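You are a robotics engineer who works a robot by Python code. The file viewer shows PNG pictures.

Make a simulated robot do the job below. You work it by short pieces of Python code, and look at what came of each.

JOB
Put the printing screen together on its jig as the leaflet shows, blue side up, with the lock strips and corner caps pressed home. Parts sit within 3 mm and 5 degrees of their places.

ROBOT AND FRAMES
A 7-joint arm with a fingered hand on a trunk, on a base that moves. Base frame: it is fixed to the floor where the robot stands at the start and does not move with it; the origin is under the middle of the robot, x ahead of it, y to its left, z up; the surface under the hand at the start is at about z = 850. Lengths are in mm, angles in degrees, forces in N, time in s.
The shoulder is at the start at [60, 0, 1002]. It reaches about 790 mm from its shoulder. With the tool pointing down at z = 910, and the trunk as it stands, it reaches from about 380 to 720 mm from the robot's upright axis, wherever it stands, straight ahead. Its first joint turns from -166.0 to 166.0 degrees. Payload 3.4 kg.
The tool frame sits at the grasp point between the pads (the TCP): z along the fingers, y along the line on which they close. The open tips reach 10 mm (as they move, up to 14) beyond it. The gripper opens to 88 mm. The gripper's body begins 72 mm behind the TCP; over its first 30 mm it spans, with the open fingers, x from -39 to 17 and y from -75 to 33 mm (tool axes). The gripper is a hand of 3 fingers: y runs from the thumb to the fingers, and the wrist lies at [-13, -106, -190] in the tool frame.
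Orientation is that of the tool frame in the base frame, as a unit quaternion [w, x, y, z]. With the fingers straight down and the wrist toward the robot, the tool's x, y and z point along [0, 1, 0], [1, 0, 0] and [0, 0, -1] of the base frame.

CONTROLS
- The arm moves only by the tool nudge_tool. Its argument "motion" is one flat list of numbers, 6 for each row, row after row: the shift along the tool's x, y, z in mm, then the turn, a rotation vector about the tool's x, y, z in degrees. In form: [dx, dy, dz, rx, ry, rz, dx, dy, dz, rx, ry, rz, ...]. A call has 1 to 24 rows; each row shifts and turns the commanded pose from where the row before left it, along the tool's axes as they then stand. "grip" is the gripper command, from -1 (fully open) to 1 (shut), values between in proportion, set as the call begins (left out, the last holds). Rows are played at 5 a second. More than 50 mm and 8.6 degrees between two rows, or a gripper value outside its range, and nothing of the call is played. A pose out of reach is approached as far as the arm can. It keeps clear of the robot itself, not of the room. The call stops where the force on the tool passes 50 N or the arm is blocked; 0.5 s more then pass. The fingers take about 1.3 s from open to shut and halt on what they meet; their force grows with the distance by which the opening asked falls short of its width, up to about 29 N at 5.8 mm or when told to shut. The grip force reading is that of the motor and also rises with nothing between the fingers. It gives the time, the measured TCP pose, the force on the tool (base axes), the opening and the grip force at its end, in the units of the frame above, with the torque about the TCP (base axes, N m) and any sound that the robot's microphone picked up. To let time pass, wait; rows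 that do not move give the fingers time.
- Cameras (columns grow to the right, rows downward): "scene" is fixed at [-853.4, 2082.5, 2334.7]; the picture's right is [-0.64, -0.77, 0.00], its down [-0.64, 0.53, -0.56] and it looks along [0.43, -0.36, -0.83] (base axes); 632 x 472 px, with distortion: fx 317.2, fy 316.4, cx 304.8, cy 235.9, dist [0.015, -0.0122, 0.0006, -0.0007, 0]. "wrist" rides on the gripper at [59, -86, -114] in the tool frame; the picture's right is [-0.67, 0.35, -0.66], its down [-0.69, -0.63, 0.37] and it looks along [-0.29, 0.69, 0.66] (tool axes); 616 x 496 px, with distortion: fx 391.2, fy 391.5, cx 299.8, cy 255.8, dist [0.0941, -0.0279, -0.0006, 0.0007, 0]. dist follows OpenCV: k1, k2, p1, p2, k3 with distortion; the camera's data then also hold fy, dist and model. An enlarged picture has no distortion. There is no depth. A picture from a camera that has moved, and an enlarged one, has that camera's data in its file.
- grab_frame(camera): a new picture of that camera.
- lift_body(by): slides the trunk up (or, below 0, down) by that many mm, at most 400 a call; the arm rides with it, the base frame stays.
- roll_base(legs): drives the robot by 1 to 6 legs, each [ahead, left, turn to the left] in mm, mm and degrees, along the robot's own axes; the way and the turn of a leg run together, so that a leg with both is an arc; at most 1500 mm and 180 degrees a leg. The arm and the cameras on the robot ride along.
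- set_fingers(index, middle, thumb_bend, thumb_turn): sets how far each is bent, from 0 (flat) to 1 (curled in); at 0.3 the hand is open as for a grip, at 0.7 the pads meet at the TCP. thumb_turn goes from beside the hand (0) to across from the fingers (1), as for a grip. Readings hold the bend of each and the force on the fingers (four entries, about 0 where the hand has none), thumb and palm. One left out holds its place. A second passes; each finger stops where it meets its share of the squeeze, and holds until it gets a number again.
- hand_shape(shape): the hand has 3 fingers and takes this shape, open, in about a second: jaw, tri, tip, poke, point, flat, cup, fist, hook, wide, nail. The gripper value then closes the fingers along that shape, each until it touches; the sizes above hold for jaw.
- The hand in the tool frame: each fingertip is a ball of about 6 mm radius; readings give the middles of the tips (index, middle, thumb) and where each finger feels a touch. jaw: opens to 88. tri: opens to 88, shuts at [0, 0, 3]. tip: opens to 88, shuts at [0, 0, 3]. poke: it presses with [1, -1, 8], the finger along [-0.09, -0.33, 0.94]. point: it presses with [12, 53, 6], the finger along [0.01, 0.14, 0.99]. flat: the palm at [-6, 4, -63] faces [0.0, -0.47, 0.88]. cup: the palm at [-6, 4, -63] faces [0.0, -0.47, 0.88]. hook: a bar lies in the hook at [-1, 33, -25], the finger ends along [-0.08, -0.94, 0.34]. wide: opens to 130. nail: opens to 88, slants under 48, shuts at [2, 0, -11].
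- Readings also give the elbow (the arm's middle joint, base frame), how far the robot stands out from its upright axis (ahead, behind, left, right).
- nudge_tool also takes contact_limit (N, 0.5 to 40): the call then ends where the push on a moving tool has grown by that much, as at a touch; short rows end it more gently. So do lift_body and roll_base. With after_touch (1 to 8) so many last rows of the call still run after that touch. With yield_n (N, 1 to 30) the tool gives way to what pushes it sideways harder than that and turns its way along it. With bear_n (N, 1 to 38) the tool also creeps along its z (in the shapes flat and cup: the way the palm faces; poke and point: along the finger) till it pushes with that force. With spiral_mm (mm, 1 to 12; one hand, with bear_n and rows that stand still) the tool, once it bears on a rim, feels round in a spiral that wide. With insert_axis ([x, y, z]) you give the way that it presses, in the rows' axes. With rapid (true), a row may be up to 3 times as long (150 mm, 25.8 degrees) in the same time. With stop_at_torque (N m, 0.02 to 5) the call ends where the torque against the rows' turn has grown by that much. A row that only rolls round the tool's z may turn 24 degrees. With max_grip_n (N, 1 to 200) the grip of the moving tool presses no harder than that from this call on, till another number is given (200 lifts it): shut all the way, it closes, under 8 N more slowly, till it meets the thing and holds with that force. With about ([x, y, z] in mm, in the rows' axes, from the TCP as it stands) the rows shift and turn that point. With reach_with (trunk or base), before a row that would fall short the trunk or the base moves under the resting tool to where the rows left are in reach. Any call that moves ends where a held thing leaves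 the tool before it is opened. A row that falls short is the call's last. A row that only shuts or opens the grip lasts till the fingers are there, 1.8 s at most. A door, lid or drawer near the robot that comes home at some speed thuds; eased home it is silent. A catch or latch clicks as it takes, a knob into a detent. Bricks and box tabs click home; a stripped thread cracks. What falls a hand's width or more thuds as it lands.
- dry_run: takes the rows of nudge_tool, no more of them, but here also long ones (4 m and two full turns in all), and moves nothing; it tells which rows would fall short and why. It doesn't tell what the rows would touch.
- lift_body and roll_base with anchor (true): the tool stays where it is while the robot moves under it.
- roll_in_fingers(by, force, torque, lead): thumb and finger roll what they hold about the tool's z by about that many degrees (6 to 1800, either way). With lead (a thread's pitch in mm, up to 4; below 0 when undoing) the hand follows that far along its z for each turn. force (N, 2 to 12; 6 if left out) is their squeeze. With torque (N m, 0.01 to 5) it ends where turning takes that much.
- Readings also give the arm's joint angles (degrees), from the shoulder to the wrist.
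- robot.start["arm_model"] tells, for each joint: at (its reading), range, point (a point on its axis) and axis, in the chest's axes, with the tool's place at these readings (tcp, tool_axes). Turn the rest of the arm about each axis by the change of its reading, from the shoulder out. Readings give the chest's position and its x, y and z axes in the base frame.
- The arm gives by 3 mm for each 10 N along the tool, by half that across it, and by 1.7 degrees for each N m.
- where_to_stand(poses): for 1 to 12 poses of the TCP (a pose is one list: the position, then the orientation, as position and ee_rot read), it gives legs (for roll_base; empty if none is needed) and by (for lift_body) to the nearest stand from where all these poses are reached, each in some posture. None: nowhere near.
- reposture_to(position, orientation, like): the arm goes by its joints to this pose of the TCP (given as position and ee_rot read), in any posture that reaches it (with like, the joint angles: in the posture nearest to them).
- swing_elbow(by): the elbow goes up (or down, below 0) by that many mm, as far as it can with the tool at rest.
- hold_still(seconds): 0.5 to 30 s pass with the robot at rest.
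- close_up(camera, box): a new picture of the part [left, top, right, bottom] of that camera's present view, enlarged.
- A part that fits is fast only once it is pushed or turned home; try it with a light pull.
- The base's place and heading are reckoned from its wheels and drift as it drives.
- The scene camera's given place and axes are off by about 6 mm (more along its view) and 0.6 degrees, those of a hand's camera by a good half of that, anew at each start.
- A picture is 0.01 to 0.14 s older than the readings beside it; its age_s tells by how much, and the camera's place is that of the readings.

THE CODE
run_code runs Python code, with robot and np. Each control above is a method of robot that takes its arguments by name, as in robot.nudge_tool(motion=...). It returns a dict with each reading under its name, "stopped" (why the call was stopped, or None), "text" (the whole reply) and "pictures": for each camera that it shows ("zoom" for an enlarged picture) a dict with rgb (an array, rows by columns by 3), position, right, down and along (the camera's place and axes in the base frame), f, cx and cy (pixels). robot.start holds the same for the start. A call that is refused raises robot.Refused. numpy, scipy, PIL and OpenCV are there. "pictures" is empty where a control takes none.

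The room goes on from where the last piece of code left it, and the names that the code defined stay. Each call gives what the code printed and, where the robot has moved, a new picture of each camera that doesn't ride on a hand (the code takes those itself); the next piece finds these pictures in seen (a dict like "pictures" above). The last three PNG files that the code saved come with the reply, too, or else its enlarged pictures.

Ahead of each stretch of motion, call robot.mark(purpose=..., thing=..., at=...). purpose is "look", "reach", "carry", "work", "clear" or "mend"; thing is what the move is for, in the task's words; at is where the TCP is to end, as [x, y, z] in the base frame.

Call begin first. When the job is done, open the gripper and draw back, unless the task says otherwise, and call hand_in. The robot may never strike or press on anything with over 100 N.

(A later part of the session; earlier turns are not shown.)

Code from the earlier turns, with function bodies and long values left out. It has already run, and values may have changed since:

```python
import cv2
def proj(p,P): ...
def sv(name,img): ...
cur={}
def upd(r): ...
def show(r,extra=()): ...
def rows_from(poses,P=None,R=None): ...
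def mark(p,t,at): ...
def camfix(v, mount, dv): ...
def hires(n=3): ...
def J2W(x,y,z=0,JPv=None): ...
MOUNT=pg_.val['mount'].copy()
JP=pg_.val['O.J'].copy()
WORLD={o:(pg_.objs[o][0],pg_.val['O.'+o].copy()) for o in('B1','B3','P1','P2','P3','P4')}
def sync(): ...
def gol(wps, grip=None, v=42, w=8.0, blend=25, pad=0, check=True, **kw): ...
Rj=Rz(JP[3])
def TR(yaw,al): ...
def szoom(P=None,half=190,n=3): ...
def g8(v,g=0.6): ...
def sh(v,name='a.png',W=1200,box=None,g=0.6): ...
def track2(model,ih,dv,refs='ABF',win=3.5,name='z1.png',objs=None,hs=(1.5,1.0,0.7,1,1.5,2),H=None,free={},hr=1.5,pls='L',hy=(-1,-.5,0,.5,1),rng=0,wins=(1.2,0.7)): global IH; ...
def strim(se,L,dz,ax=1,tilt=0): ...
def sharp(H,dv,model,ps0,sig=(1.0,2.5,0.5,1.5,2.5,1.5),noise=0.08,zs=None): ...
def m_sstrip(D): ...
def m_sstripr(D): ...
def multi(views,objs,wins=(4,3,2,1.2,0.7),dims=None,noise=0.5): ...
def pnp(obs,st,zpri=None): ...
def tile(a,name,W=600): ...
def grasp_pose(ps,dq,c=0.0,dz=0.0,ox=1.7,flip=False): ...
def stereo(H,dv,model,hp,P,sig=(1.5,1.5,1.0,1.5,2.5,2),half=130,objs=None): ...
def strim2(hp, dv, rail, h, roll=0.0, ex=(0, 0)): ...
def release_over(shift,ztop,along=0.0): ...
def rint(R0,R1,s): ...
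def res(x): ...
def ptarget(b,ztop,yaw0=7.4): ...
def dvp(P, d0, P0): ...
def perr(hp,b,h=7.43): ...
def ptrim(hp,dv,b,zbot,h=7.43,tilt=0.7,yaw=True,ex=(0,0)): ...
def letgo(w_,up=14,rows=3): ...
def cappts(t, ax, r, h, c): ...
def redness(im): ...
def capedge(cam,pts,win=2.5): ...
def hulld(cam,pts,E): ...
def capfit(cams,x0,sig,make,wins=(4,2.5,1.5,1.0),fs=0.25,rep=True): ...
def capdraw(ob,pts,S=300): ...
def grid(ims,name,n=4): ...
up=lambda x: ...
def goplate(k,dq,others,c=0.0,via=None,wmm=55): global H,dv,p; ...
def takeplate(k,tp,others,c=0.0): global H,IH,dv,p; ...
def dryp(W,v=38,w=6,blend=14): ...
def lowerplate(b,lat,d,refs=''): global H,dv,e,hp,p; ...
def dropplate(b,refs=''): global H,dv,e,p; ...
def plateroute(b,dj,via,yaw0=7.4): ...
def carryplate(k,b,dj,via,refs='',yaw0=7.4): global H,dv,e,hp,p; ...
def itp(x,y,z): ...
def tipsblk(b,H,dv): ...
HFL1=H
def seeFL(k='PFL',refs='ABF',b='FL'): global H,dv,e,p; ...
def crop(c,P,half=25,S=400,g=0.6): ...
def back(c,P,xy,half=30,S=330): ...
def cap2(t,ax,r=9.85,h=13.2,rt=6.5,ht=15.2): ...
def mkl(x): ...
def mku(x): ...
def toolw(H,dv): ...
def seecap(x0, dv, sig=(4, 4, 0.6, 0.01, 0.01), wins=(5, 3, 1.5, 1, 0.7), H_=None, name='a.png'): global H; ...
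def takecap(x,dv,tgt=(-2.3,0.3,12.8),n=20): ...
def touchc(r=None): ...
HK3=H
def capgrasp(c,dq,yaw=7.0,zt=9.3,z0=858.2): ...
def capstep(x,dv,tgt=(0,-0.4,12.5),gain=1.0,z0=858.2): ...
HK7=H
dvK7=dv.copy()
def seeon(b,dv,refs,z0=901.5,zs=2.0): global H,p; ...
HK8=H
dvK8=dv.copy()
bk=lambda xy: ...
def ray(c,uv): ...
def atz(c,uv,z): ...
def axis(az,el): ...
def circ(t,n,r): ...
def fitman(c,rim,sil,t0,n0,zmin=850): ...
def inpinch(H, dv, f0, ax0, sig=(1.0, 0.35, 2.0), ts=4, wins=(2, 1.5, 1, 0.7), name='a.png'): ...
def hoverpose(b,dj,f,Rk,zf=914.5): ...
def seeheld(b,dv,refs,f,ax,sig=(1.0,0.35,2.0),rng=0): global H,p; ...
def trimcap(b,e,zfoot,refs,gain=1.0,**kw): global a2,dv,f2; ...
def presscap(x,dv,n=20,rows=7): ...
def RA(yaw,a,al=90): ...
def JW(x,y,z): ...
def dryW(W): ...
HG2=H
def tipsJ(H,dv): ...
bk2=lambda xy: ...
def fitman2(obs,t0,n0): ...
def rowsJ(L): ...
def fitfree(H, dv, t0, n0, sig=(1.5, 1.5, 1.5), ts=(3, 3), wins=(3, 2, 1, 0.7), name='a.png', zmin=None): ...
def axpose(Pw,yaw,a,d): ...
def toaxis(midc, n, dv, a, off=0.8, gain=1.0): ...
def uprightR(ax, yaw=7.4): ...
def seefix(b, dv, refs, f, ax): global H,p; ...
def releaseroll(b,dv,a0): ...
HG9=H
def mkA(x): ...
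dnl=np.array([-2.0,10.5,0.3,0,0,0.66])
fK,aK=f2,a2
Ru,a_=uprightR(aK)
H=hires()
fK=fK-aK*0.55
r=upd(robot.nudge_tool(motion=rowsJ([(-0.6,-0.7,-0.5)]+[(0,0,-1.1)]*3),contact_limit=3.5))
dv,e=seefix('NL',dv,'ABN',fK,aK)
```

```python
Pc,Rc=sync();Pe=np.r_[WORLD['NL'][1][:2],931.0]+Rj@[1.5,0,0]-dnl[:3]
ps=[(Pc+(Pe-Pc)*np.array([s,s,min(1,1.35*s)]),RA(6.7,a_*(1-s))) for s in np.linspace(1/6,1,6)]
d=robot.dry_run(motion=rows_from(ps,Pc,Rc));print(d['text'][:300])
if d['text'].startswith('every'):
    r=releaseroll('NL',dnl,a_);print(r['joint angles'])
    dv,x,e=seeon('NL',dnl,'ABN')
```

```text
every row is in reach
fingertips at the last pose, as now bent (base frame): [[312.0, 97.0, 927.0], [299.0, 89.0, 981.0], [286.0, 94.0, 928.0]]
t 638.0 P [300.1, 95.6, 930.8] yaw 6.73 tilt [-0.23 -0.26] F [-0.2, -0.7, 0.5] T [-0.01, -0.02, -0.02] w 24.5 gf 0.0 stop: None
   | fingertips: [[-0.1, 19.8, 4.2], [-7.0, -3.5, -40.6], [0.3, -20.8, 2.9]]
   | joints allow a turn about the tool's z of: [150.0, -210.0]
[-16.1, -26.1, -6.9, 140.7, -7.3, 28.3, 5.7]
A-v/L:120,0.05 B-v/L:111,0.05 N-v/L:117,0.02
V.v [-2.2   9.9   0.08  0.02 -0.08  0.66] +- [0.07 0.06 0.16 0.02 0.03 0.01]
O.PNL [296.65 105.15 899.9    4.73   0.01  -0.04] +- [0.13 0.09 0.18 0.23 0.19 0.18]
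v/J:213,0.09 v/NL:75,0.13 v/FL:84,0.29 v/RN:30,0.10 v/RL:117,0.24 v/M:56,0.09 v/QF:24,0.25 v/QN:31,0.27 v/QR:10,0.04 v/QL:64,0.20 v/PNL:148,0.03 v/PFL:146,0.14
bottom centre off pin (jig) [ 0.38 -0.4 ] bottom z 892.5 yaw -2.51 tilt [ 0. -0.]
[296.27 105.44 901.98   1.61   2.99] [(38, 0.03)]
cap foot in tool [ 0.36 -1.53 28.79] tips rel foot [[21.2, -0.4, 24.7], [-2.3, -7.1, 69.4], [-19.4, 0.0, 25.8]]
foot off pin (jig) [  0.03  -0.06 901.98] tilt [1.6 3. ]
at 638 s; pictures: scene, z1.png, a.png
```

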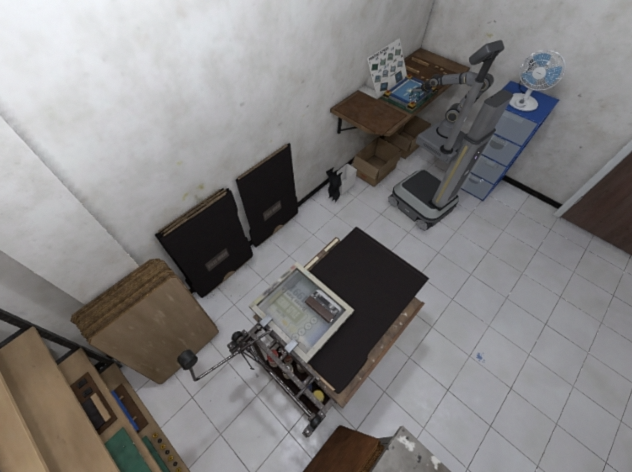

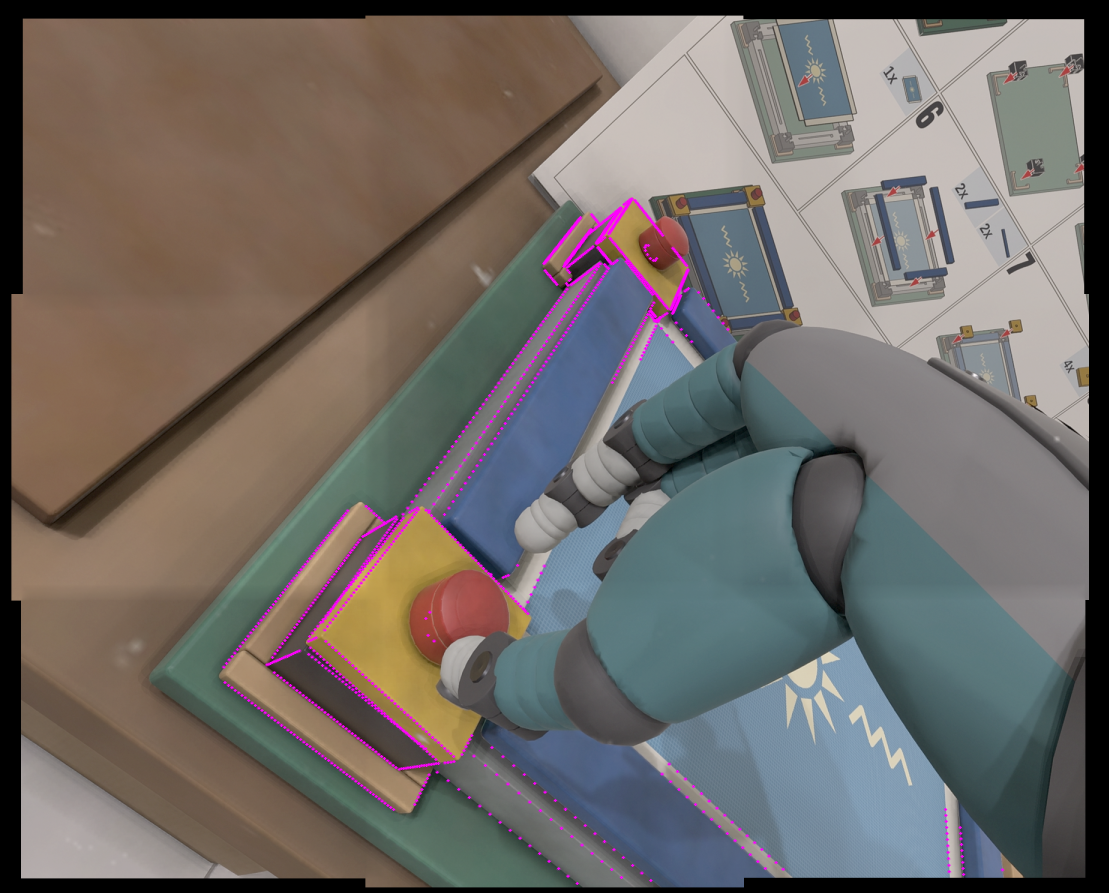

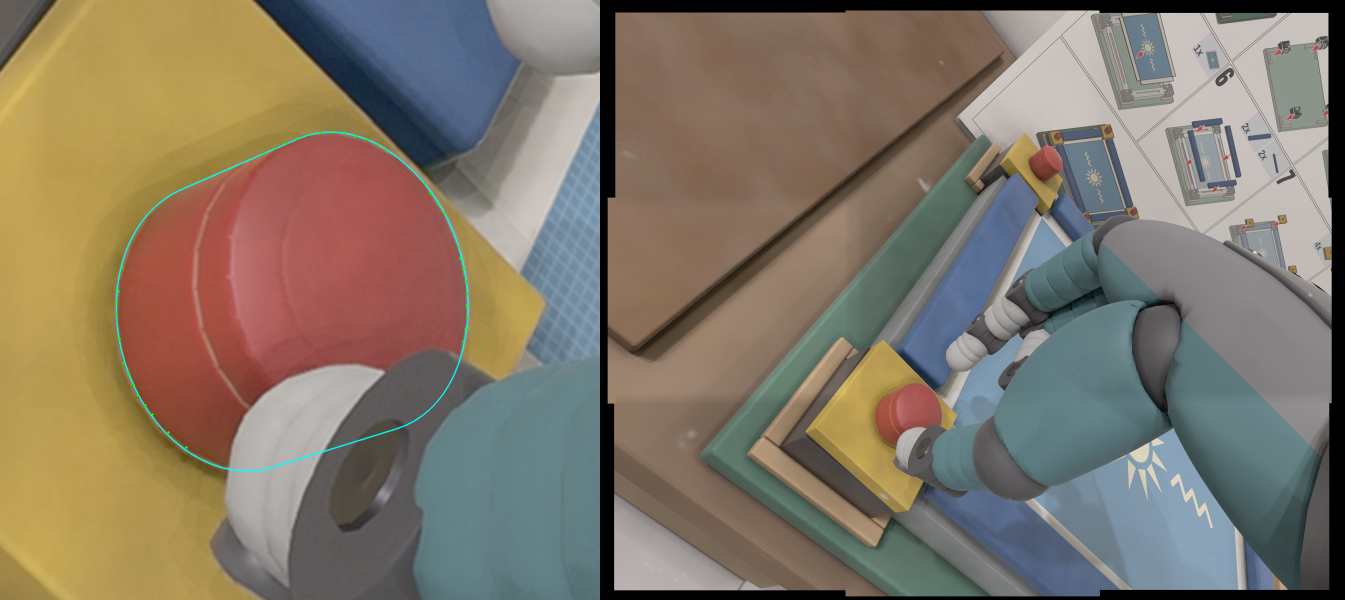

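```python
r=upd(robot.nudge_tool(motion=[0.3,0.6,0,0,0,0]+[0.0]*6,grip=1.0,max_grip_n=10));show(r,('fingertips',))
r=upd(robot.nudge_tool(motion=[0.0]*6*7,bear_n=20));show(r,('fingertips','finger forces'))
Pc,Rc=sync();P0_=cur['P'].copy()
mark('clear','corner cap',P0_+[0,0,12])
r=upd(robot.nudge_tool(motion=rows_from([(P0_+[0,0,3],Rc),(P0_+[0,0,12],Rc)],Pc,Rc)));show(r)
dv,x,e=seeon('NL',dv,'ABN',z0=900.5);HE1=H;dvE1=dv.copy()
```

```text
t 639.7 P [300.3, 95.7, 931.4] yaw 6.73 tilt [-0.15 -0.17] F [0.0, 0.5, 0.0] T [0.02, 0.01, -0.06] w 0.0 gf 10.0 stop: None
   | fingertips: [[1.8, 1.3, 2.4], [-7.8, -2.4, -43.6], [-1.3, -4.9, 1.8]]
   | joints allow a turn about the tool's z of: [150.0, -210.0]
t 641.2 P [300.1, 95.6, 925.7] yaw 6.73 tilt [ 0.02 -0.32] F [-4.7, 1.0, 20.3] T [0.05, 0.21, -0.01] w 0.0 gf 10.2 stop: None
   | mean force: [-2.74, 0.45, 15.11]
   | finger forces: [0.1, 0.0, 0.0, 0.0, 30.6, 0.1]
   | fingertips: [[0.8, 1.6, 2.5], [-6.1, -2.1, -49.1], [-0.8, -3.8, 1.8]]
   | touch: [-, -, [1.0, -5.4, 6.9]]
   | joints allow a turn about the tool's z of: [150.0, -210.0]
   | heard: snap
t 642.2 P [300.5, 96.1, 939.8] yaw 6.73 tilt [-0.23 -0.26] F [0.3, 0.2, 0.8] T [-0.02, -0.02, 0.01] w 0.0 gf 10.3 stop: None
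   | joints allow a turn about the tool's z of: [150.0, -210.0]
A-v/L:120,0.04 B-v/L:112,0.05 N-v/L:119,0.01
V.v [-1.94  9.81 -0.72 -0.02 -0.11  0.67] +- [0.07 0.06 0.16 0.02 0.03 0.01]
O.PNL [296.68 105.13 899.92   4.74   0.    -0.05] +- [0.12 0.09 0.18 0.23 0.19 0.19]
v/J:212,0.08 v/NL:78,0.12 v/FL:84,0.31 v/RN:29,0.01 v/RL:115,0.24 v/M:54,0.10 v/QF:23,0.32 v/QN:42,0.20 v/QR:17,0.08 v/QL:86,0.26 v/PNL:157,0.03 v/PFL:149,0.16
bottom centre off pin (jig) [ 0.41 -0.42] bottom z 892.5 yaw -2.50 tilt [ 0. -0.]
[296.25 105.46 900.73   0.55   0.33] [(49, 0.04)]
cap foot in tool [-0.33 -2.49 38.44] tips rel foot [[4.6, 2.3, 36.1], [-0.0, -5.5, 87.6], [-1.8, -1.9, 36.0]]
foot off pin (jig) [  0.02  -0.04 900.73] tilt [0.6 0.3]
at 642 s; pictures: scene, z1.png, a.png
```

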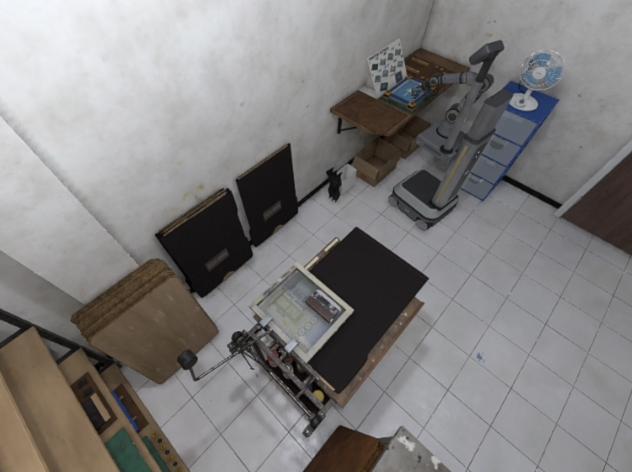

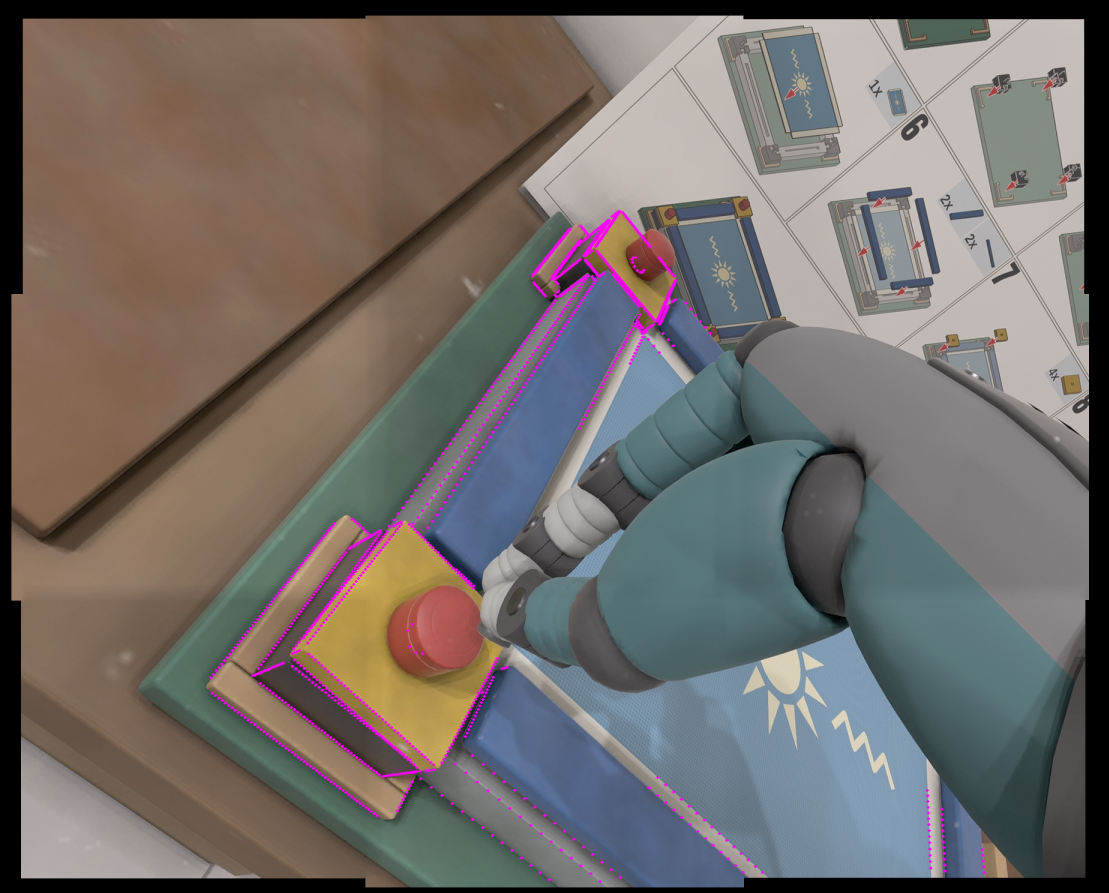

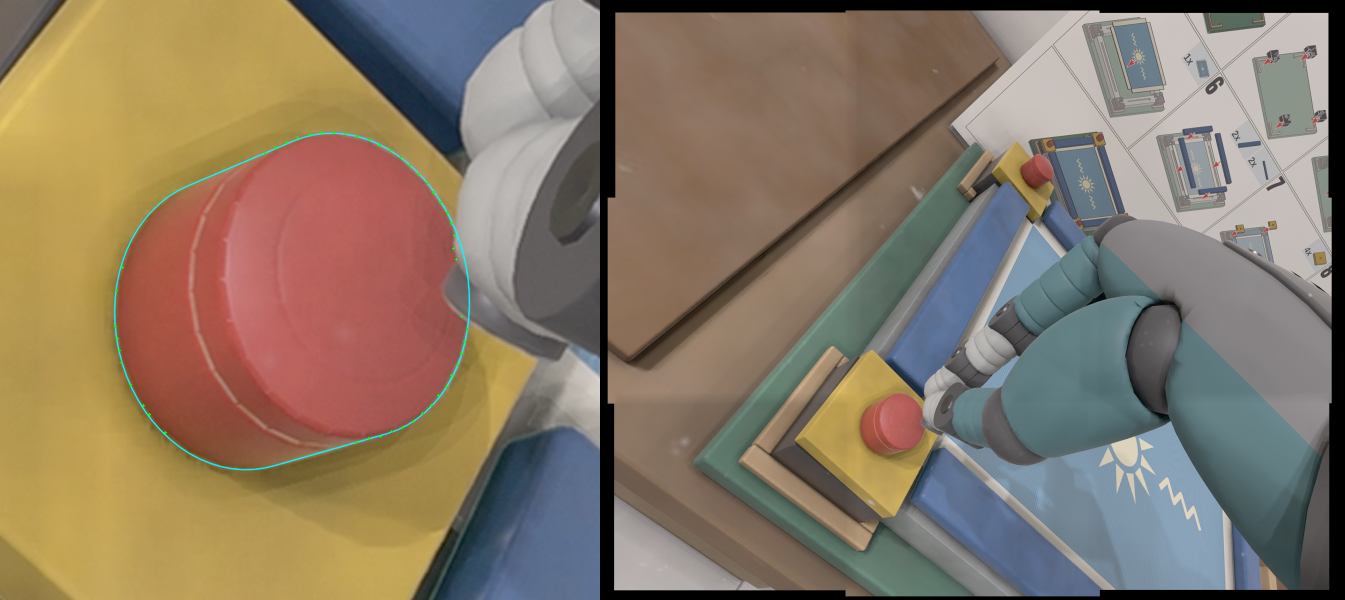

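```python
c0=camfix(HK3,MOUNT,np.zeros(6));R0,t0=HK3['tR'],HK3['tP']
Cc=R0.T@np.stack([c0['right'],c0['down'],c0['along']],1);pc=R0.T@(c0['position']-t0)
corn=np.array([np.r_[WORLD[b][1][:2],905] for b in ('NL','FL','NR','FR')])
def vis(P,R):
    q=(corn-(P+R@pc))@(R@Cc);return np.c_[299.8+391*q[:,0]/q[:,2],255.8+391*q[:,1]/q[:,2]]
for P,yaw,al in [((330,0,1060),7,90),((330,-60,1080),7,100),((340,-100,1080),7,100),((330,-60,1100),-10,100),((360,-80,1100),-15,100),((350,-120,1090),-20,95),((340,-140,1090),0,95)]:
    print(P,yaw,al,vis(np.array(P,float),TR(yaw,al)).round(0).tolist())
sv('a.png',cv2.resize(g8(HG2),(616,496),interpolation=cv2.INTER_AREA))
```

```text
(330, 0, 1060) 7 90 [[-48.0, 298.0], [182.0, 131.0], [319.0, 557.0], [379.0, 334.0]]
(330, -60, 1080) 7 100 [[-81.0, 197.0], [163.0, 53.0], [270.0, 465.0], [366.0, 273.0]]
(340, -100, 1080) 7 100 [[-160.0, 148.0], [124.0, 16.0], [231.0, 443.0], [342.0, 251.0]]
(330, -60, 1100) -10 100 [[-143.0, 275.0], [60.0, 42.0], [278.0, 418.0], [328.0, 221.0]]
(360, -80, 1100) -15 100 [[-261.0, 335.0], [-27.0, 42.0], [254.0, 432.0], [298.0, 217.0]]
(350, -120, 1090) -20 95 [[-492.0, 349.0], [-160.0, -3.0], [216.0, 416.0], [247.0, 190.0]]
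(340, -140, 1090) 0 95 [[-330.0, 140.0], [16.0, -11.0], [185.0, 420.0], [284.0, 221.0]]
at 642 s; pictures: a.png
```

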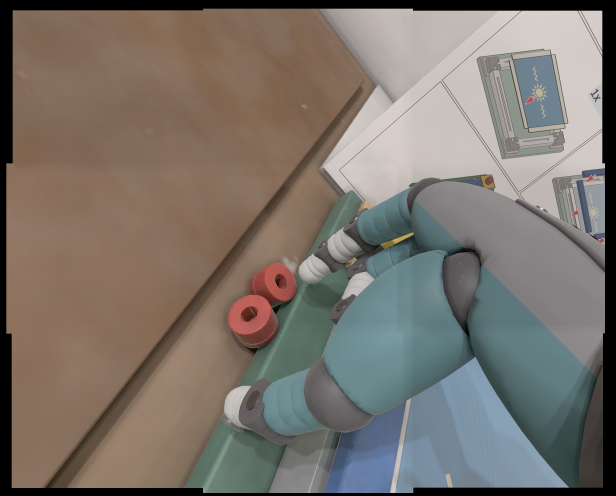

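```python
Pc,Rc=sync()
Pe=np.array([320.,10,1110]);Re=TR(7,100)
W=[(Pc+[0,-2,35],Rc),(Pe,Re)]
print(dryp(W,v=35,w=4,blend=15))
mark('clear','printing screen',Pe)
r=gol(W,v=35,w=4,blend=15,grip=-1.0,max_grip_n=200)
H=hires();HE2=H;sh(H,'a.png',1300)
z=szoom(J2W(0,0,30),240,n=6);sv('b.png',cv2.resize(g8(z,0.7),None,fx=2,fy=2,interpolation=cv2.INTER_CUBIC))
z=szoom(J2W(0,-60,0),680,n=6);sv('c.png',cv2.resize(g8(z,0.7),None,fx=2,fy=2,interpolation=cv2.INTER_CUBIC))
```

```text
('every row is in reach', 7)
t 644.2 P [323.1, 9.5, 1113.3] yaw 6.68 tilt [-1.16 10.09] F [-1.2, -0.2, -0.4] T [0.0, -0.01, 0.02] w 83.0 gf 0.1 stop: None
   | joints allow a turn about the tool's z of: [100.0, -70.0]
   aim [ 320.   10. 1110.] rows 7 joints [-17.4, -14.0, -22.2, 93.0, 1.2, 73.9, -13.9]
at 644 s; pictures: scene, a.png, b.png, c.png
```

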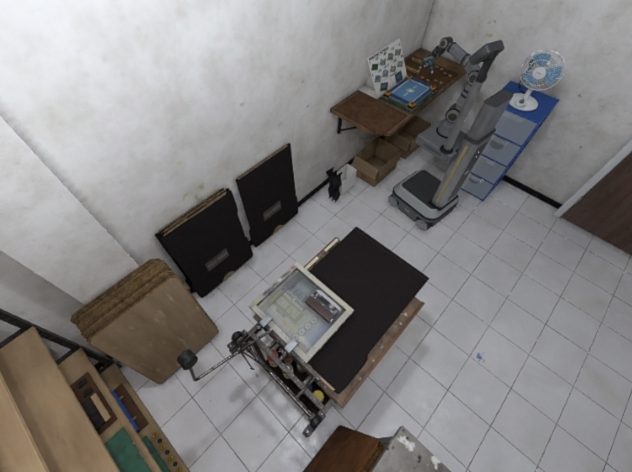

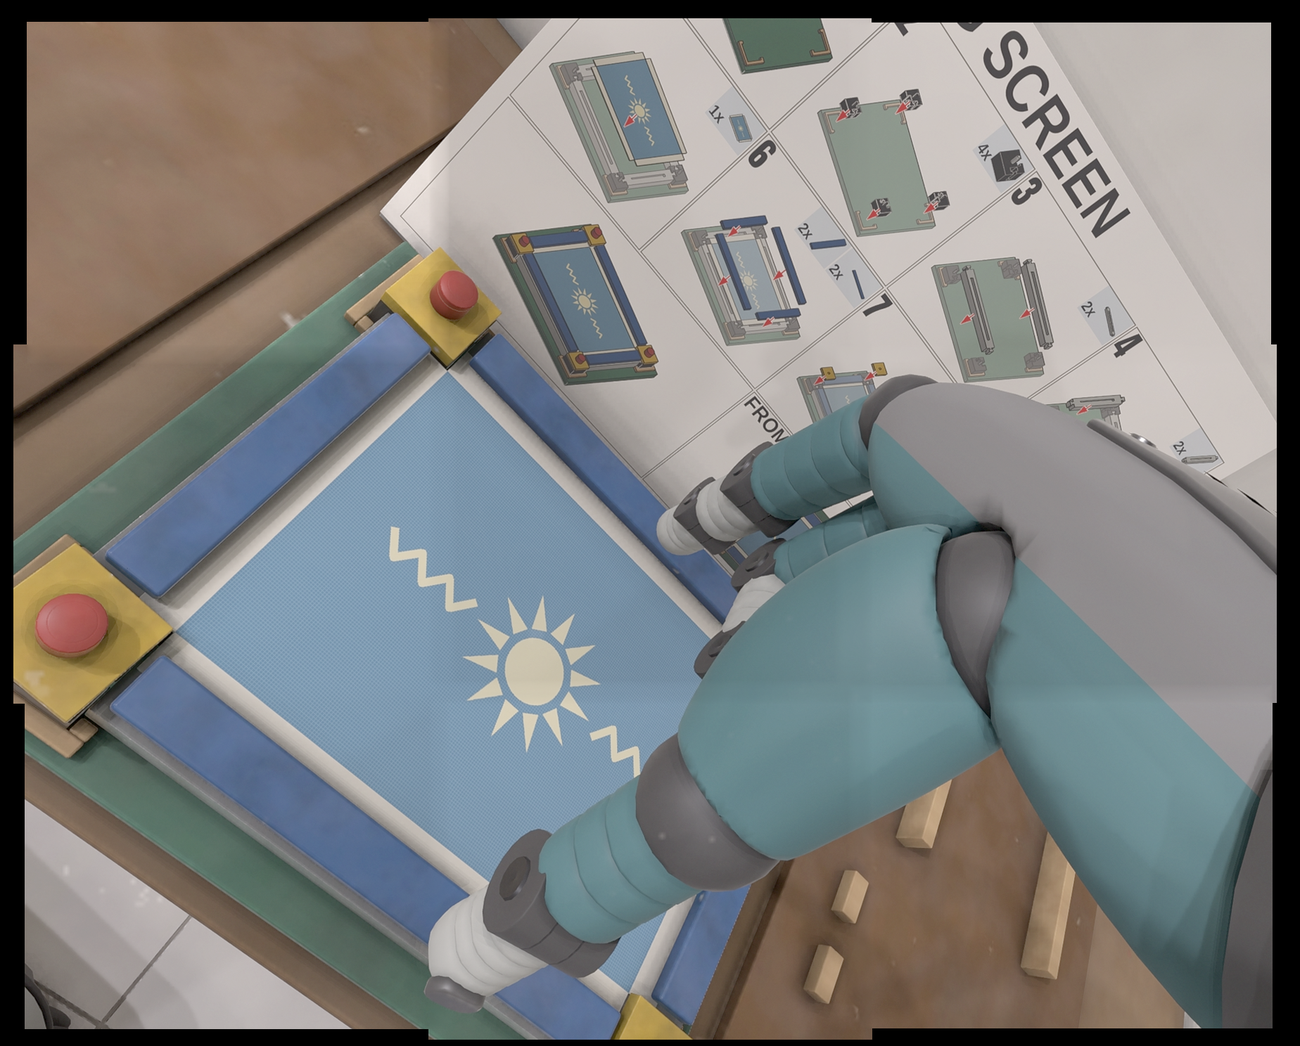

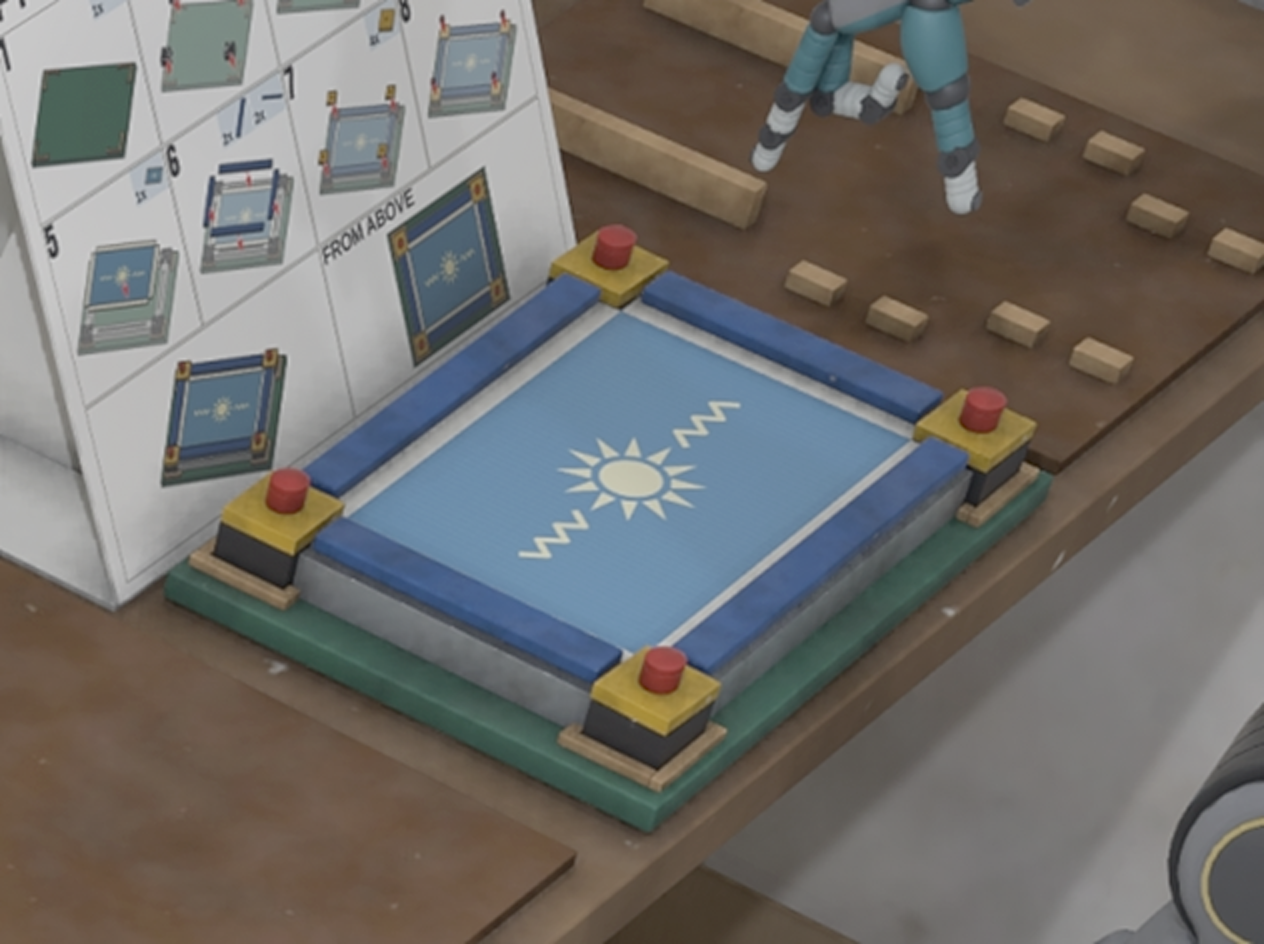

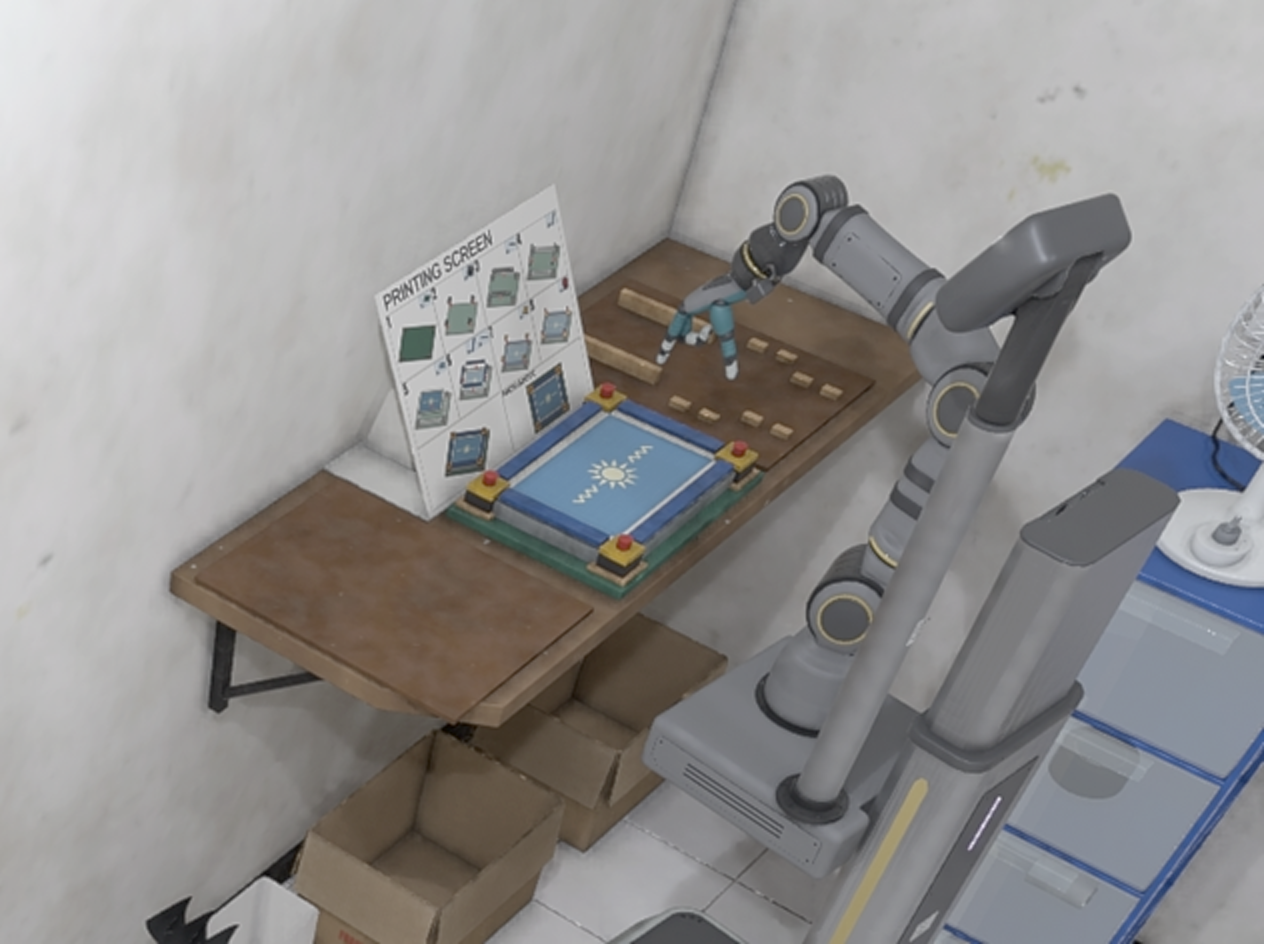

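```python
keep={k:(m,ps.copy()) for k,(m,ps) in WORLD.items()}
fr={k:(1,1,0.4,1.5,0.3,0.3) for k in ('M','QF','QN','QL','PNL','PFL')}
p,_=track2(None,None,np.array([-1.5,10.5,0,0,0,0.7]),H=HE2,refs='AB',rng=3,free=fr,wins=(2,1.2,0.7))
for k,(m,ps) in WORLD.items():
    q=p.val['O.'+k] if k in fr else ps
    print(k,(Rj.T@(q[:3]-JP[:3])).round(1),'yaw rel jig %.1f'%((q[3]-JP[3]+45)%90-45),'tilt',np.round(q[4:6],1))
cE=camfix(HE2,MOUNT,p.val['V.v']);cN=camfix(HK8,MOUNT,dvK8)
def rect(c,z=893.0,s=2.0):
    ys,xs=np.meshgrid(np.arange(200,-200,-1/s),np.arange(150,-150,-1/s))
    P=JP[:3]*[1,1,0]+np.stack([xs,ys,np.full_like(xs,z)],-1).reshape(-1,3)@Rj.T
    uv=proj(c,P).reshape(xs.shape+(2,)).astype(np.float32);return cv2.remap(g8(c),uv[...,0],uv[...,1],cv2.INTER_LINEAR)
zs=szoom(J2W(0,0,30),240,n=6)
lf=g8(HG9 if False else HFL1)
sv('a.png',np.hstack([rect(cE),rect(cN)]))
cL=camfix(HK7,MOUNT,dvK7);im=g8(HK7);h,w=im.shape[:2]
sv('b.png',cv2.resize(im[:int(h*0.28),int(w*0.45):int(w*0.72)],None,fx=2,fy=2,interpolation=cv2.INTER_CUBIC))
```

```text
coarse [0.25 0.75 0.  ]
A-v/L:120,0.12 B-v/L:120,0.09
V.v [-1.44 10.56 -0.53  0.09 -0.12  0.69] +- [0.21 0.23 0.22 0.05 0.05 0.02]
O.M [423.97 -30.58 892.12   7.39  -0.08  -0.04] +- [0.14 0.08 0.31 0.06 0.12 0.14]
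O.QF [533.29 -16.09 900.96   7.67  -0.04   0.08] +- [0.31 0.15 0.38 0.24 0.29 0.29]
O.QN [315.56 -43.3  901.04   7.33  -0.05  -0.02] +- [0.15 0.16 0.39 0.11 0.29 0.3 ]
O.QL [406.8  119.31 901.07  97.22   0.03   0.  ] +- [0.21 0.09 0.39 0.07 0.3  0.3 ]
O.PNL [296.61 104.99 899.89   4.64   0.04   0.01] +- [0.12 0.12 0.37 0.27 0.29 0.29]
O.PFL [513.81 133.13 899.81   7.8    0.03   0.14] +- [0.29 0.1  0.35 0.25 0.27 0.22]
v/J:93,0.14 v/NL:28,0.18 v/FL:54,0.35 v/RF:25,0.28 v/RN:93,0.18 v/RL:60,0.26 v/M:177,0.02 v/QF:101,0.10 v/QN:88,0.07 v/QR:30,0.20 v/QL:135,0.07 v/PNL:117,0.08 v/PNR:31,0.58 v/PFL:158,0.07
J [0. 0. 0.] yaw rel jig 0.0 tilt [0. 0.]
NR [-110.4 -149.7   24.3] yaw rel jig -0.1 tilt [-0.  0.]
NL [-110.4  150.6   24.3] yaw rel jig -0.2 tilt [-0. -0.]
FR [ 109.5 -150.2   24.3] yaw rel jig 0.2 tilt [-0. -0.]
FL [109.7 149.4  24.3] yaw rel jig 0.2 tilt [ 0. -0.]
RF [109.2  -0.9  21.7] yaw rel jig -0.1 tilt [0. 0.]
RN [-110.2    0.3   21.6] yaw rel jig -0.0 tilt [0. 0.]
RR [  -0.7 -150.6   21.6] yaw rel jig -0.2 tilt [0. 0.]
RL [ -0.  149.8  21.6] yaw rel jig -0.6 tilt [0. 0.]
M [-1.3 -0.9 24.1] yaw rel jig -0.1 tilt [-0.1 -0. ]
QF [109.   -0.7  32.9] yaw rel jig 0.2 tilt [-0.   0.1]
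QN [-110.5    0.5   33. ] yaw rel jig -0.1 tilt [-0.1 -0. ]
QR [  -0.7 -150.6   33. ] yaw rel jig -0.2 tilt [0. 0.]
QL [  1.1 150.   33. ] yaw rel jig -0.2 tilt [0. 0.]
PNL [-110.1  150.    31.9] yaw rel jig -2.8 tilt [0. 0.]
PFR [ 109.3 -149.8   31.8] yaw rel jig -2.1 tilt [0. 0.]
PNR [-110.5 -149.5   31.8] yaw rel jig -1.4 tilt [0. 0.]
PFL [109.  149.8  31.8] yaw rel jig 0.4 tilt [0.  0.1]
at 644 s; pictures: z1.png, a.png, b.png
```

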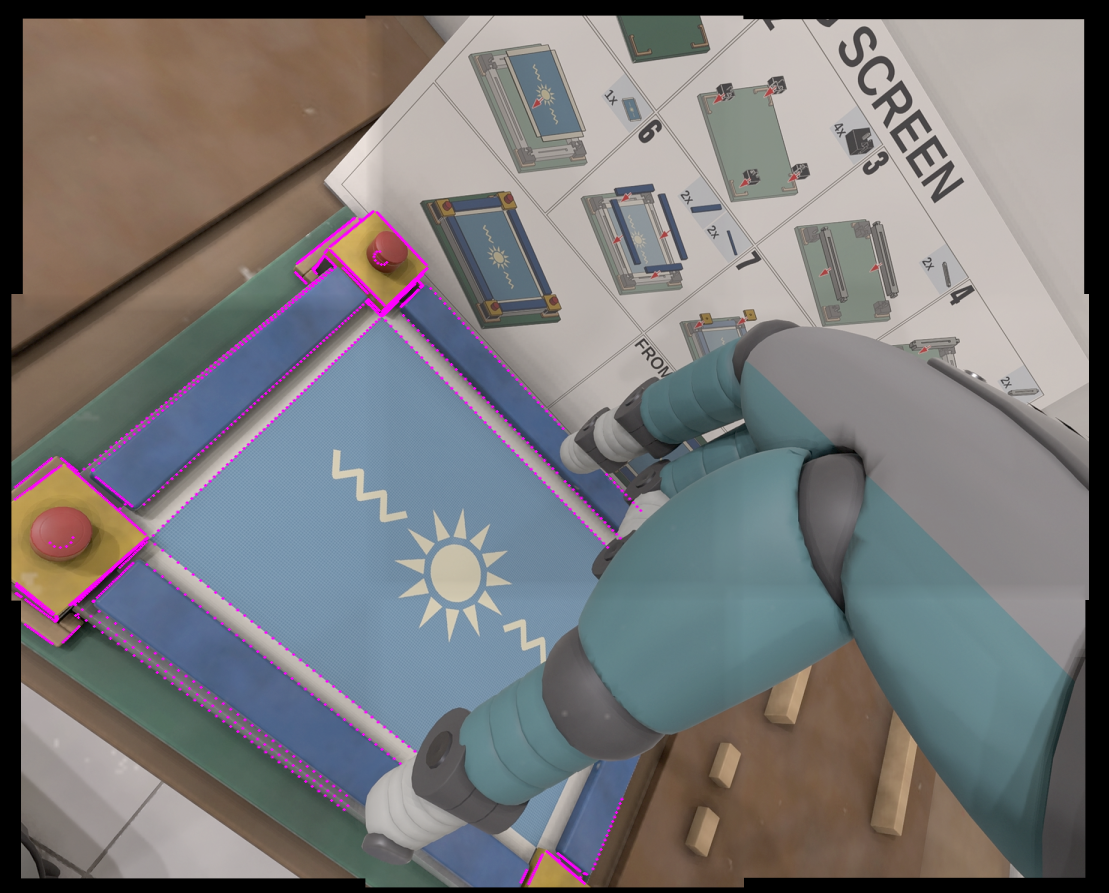

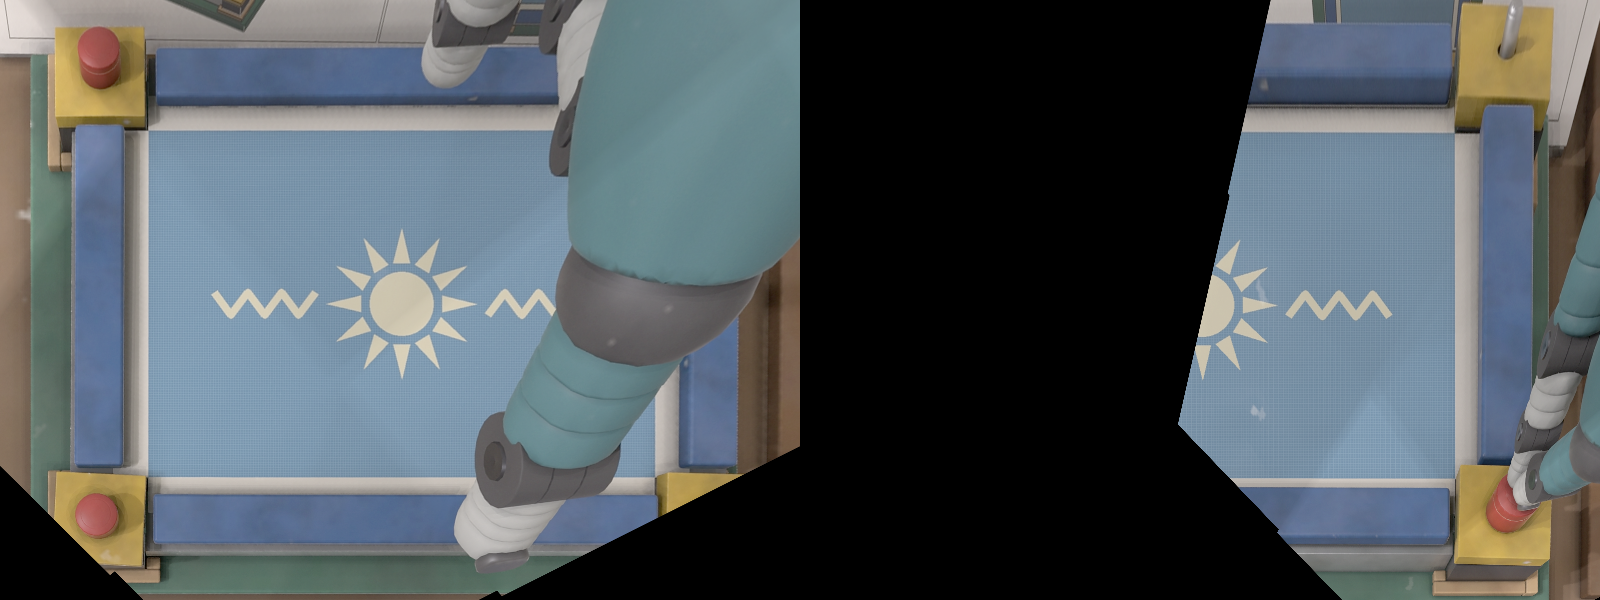

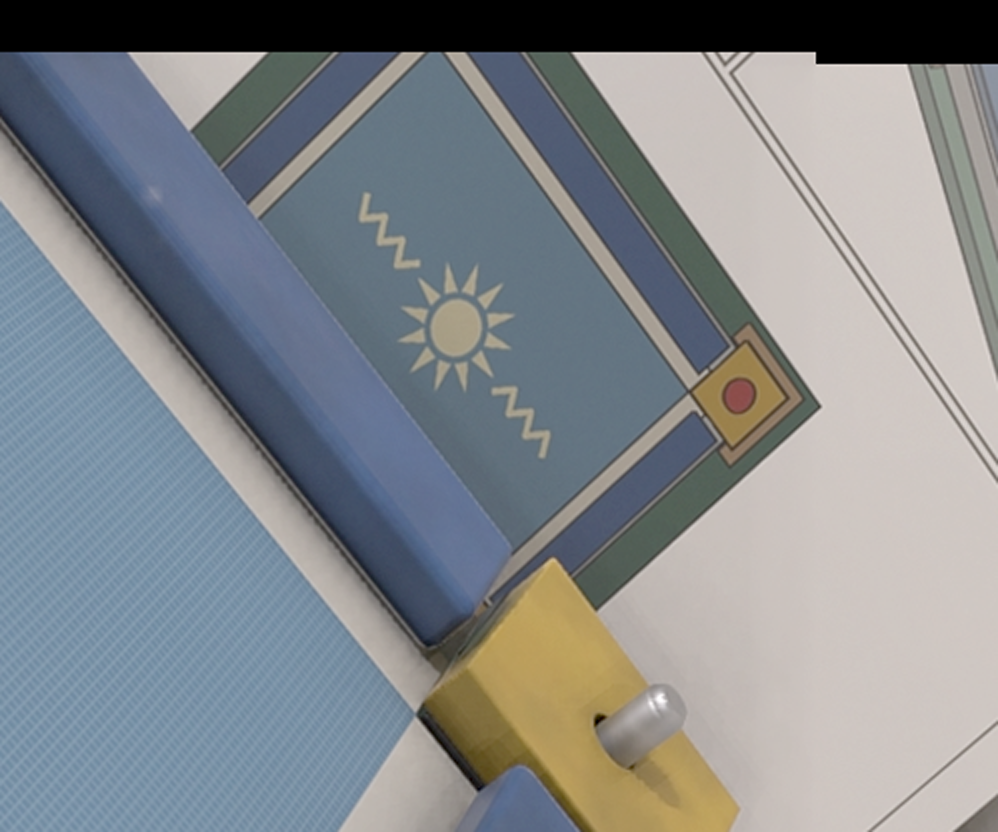

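Request:
hand_in()

```text
Handed in.
```

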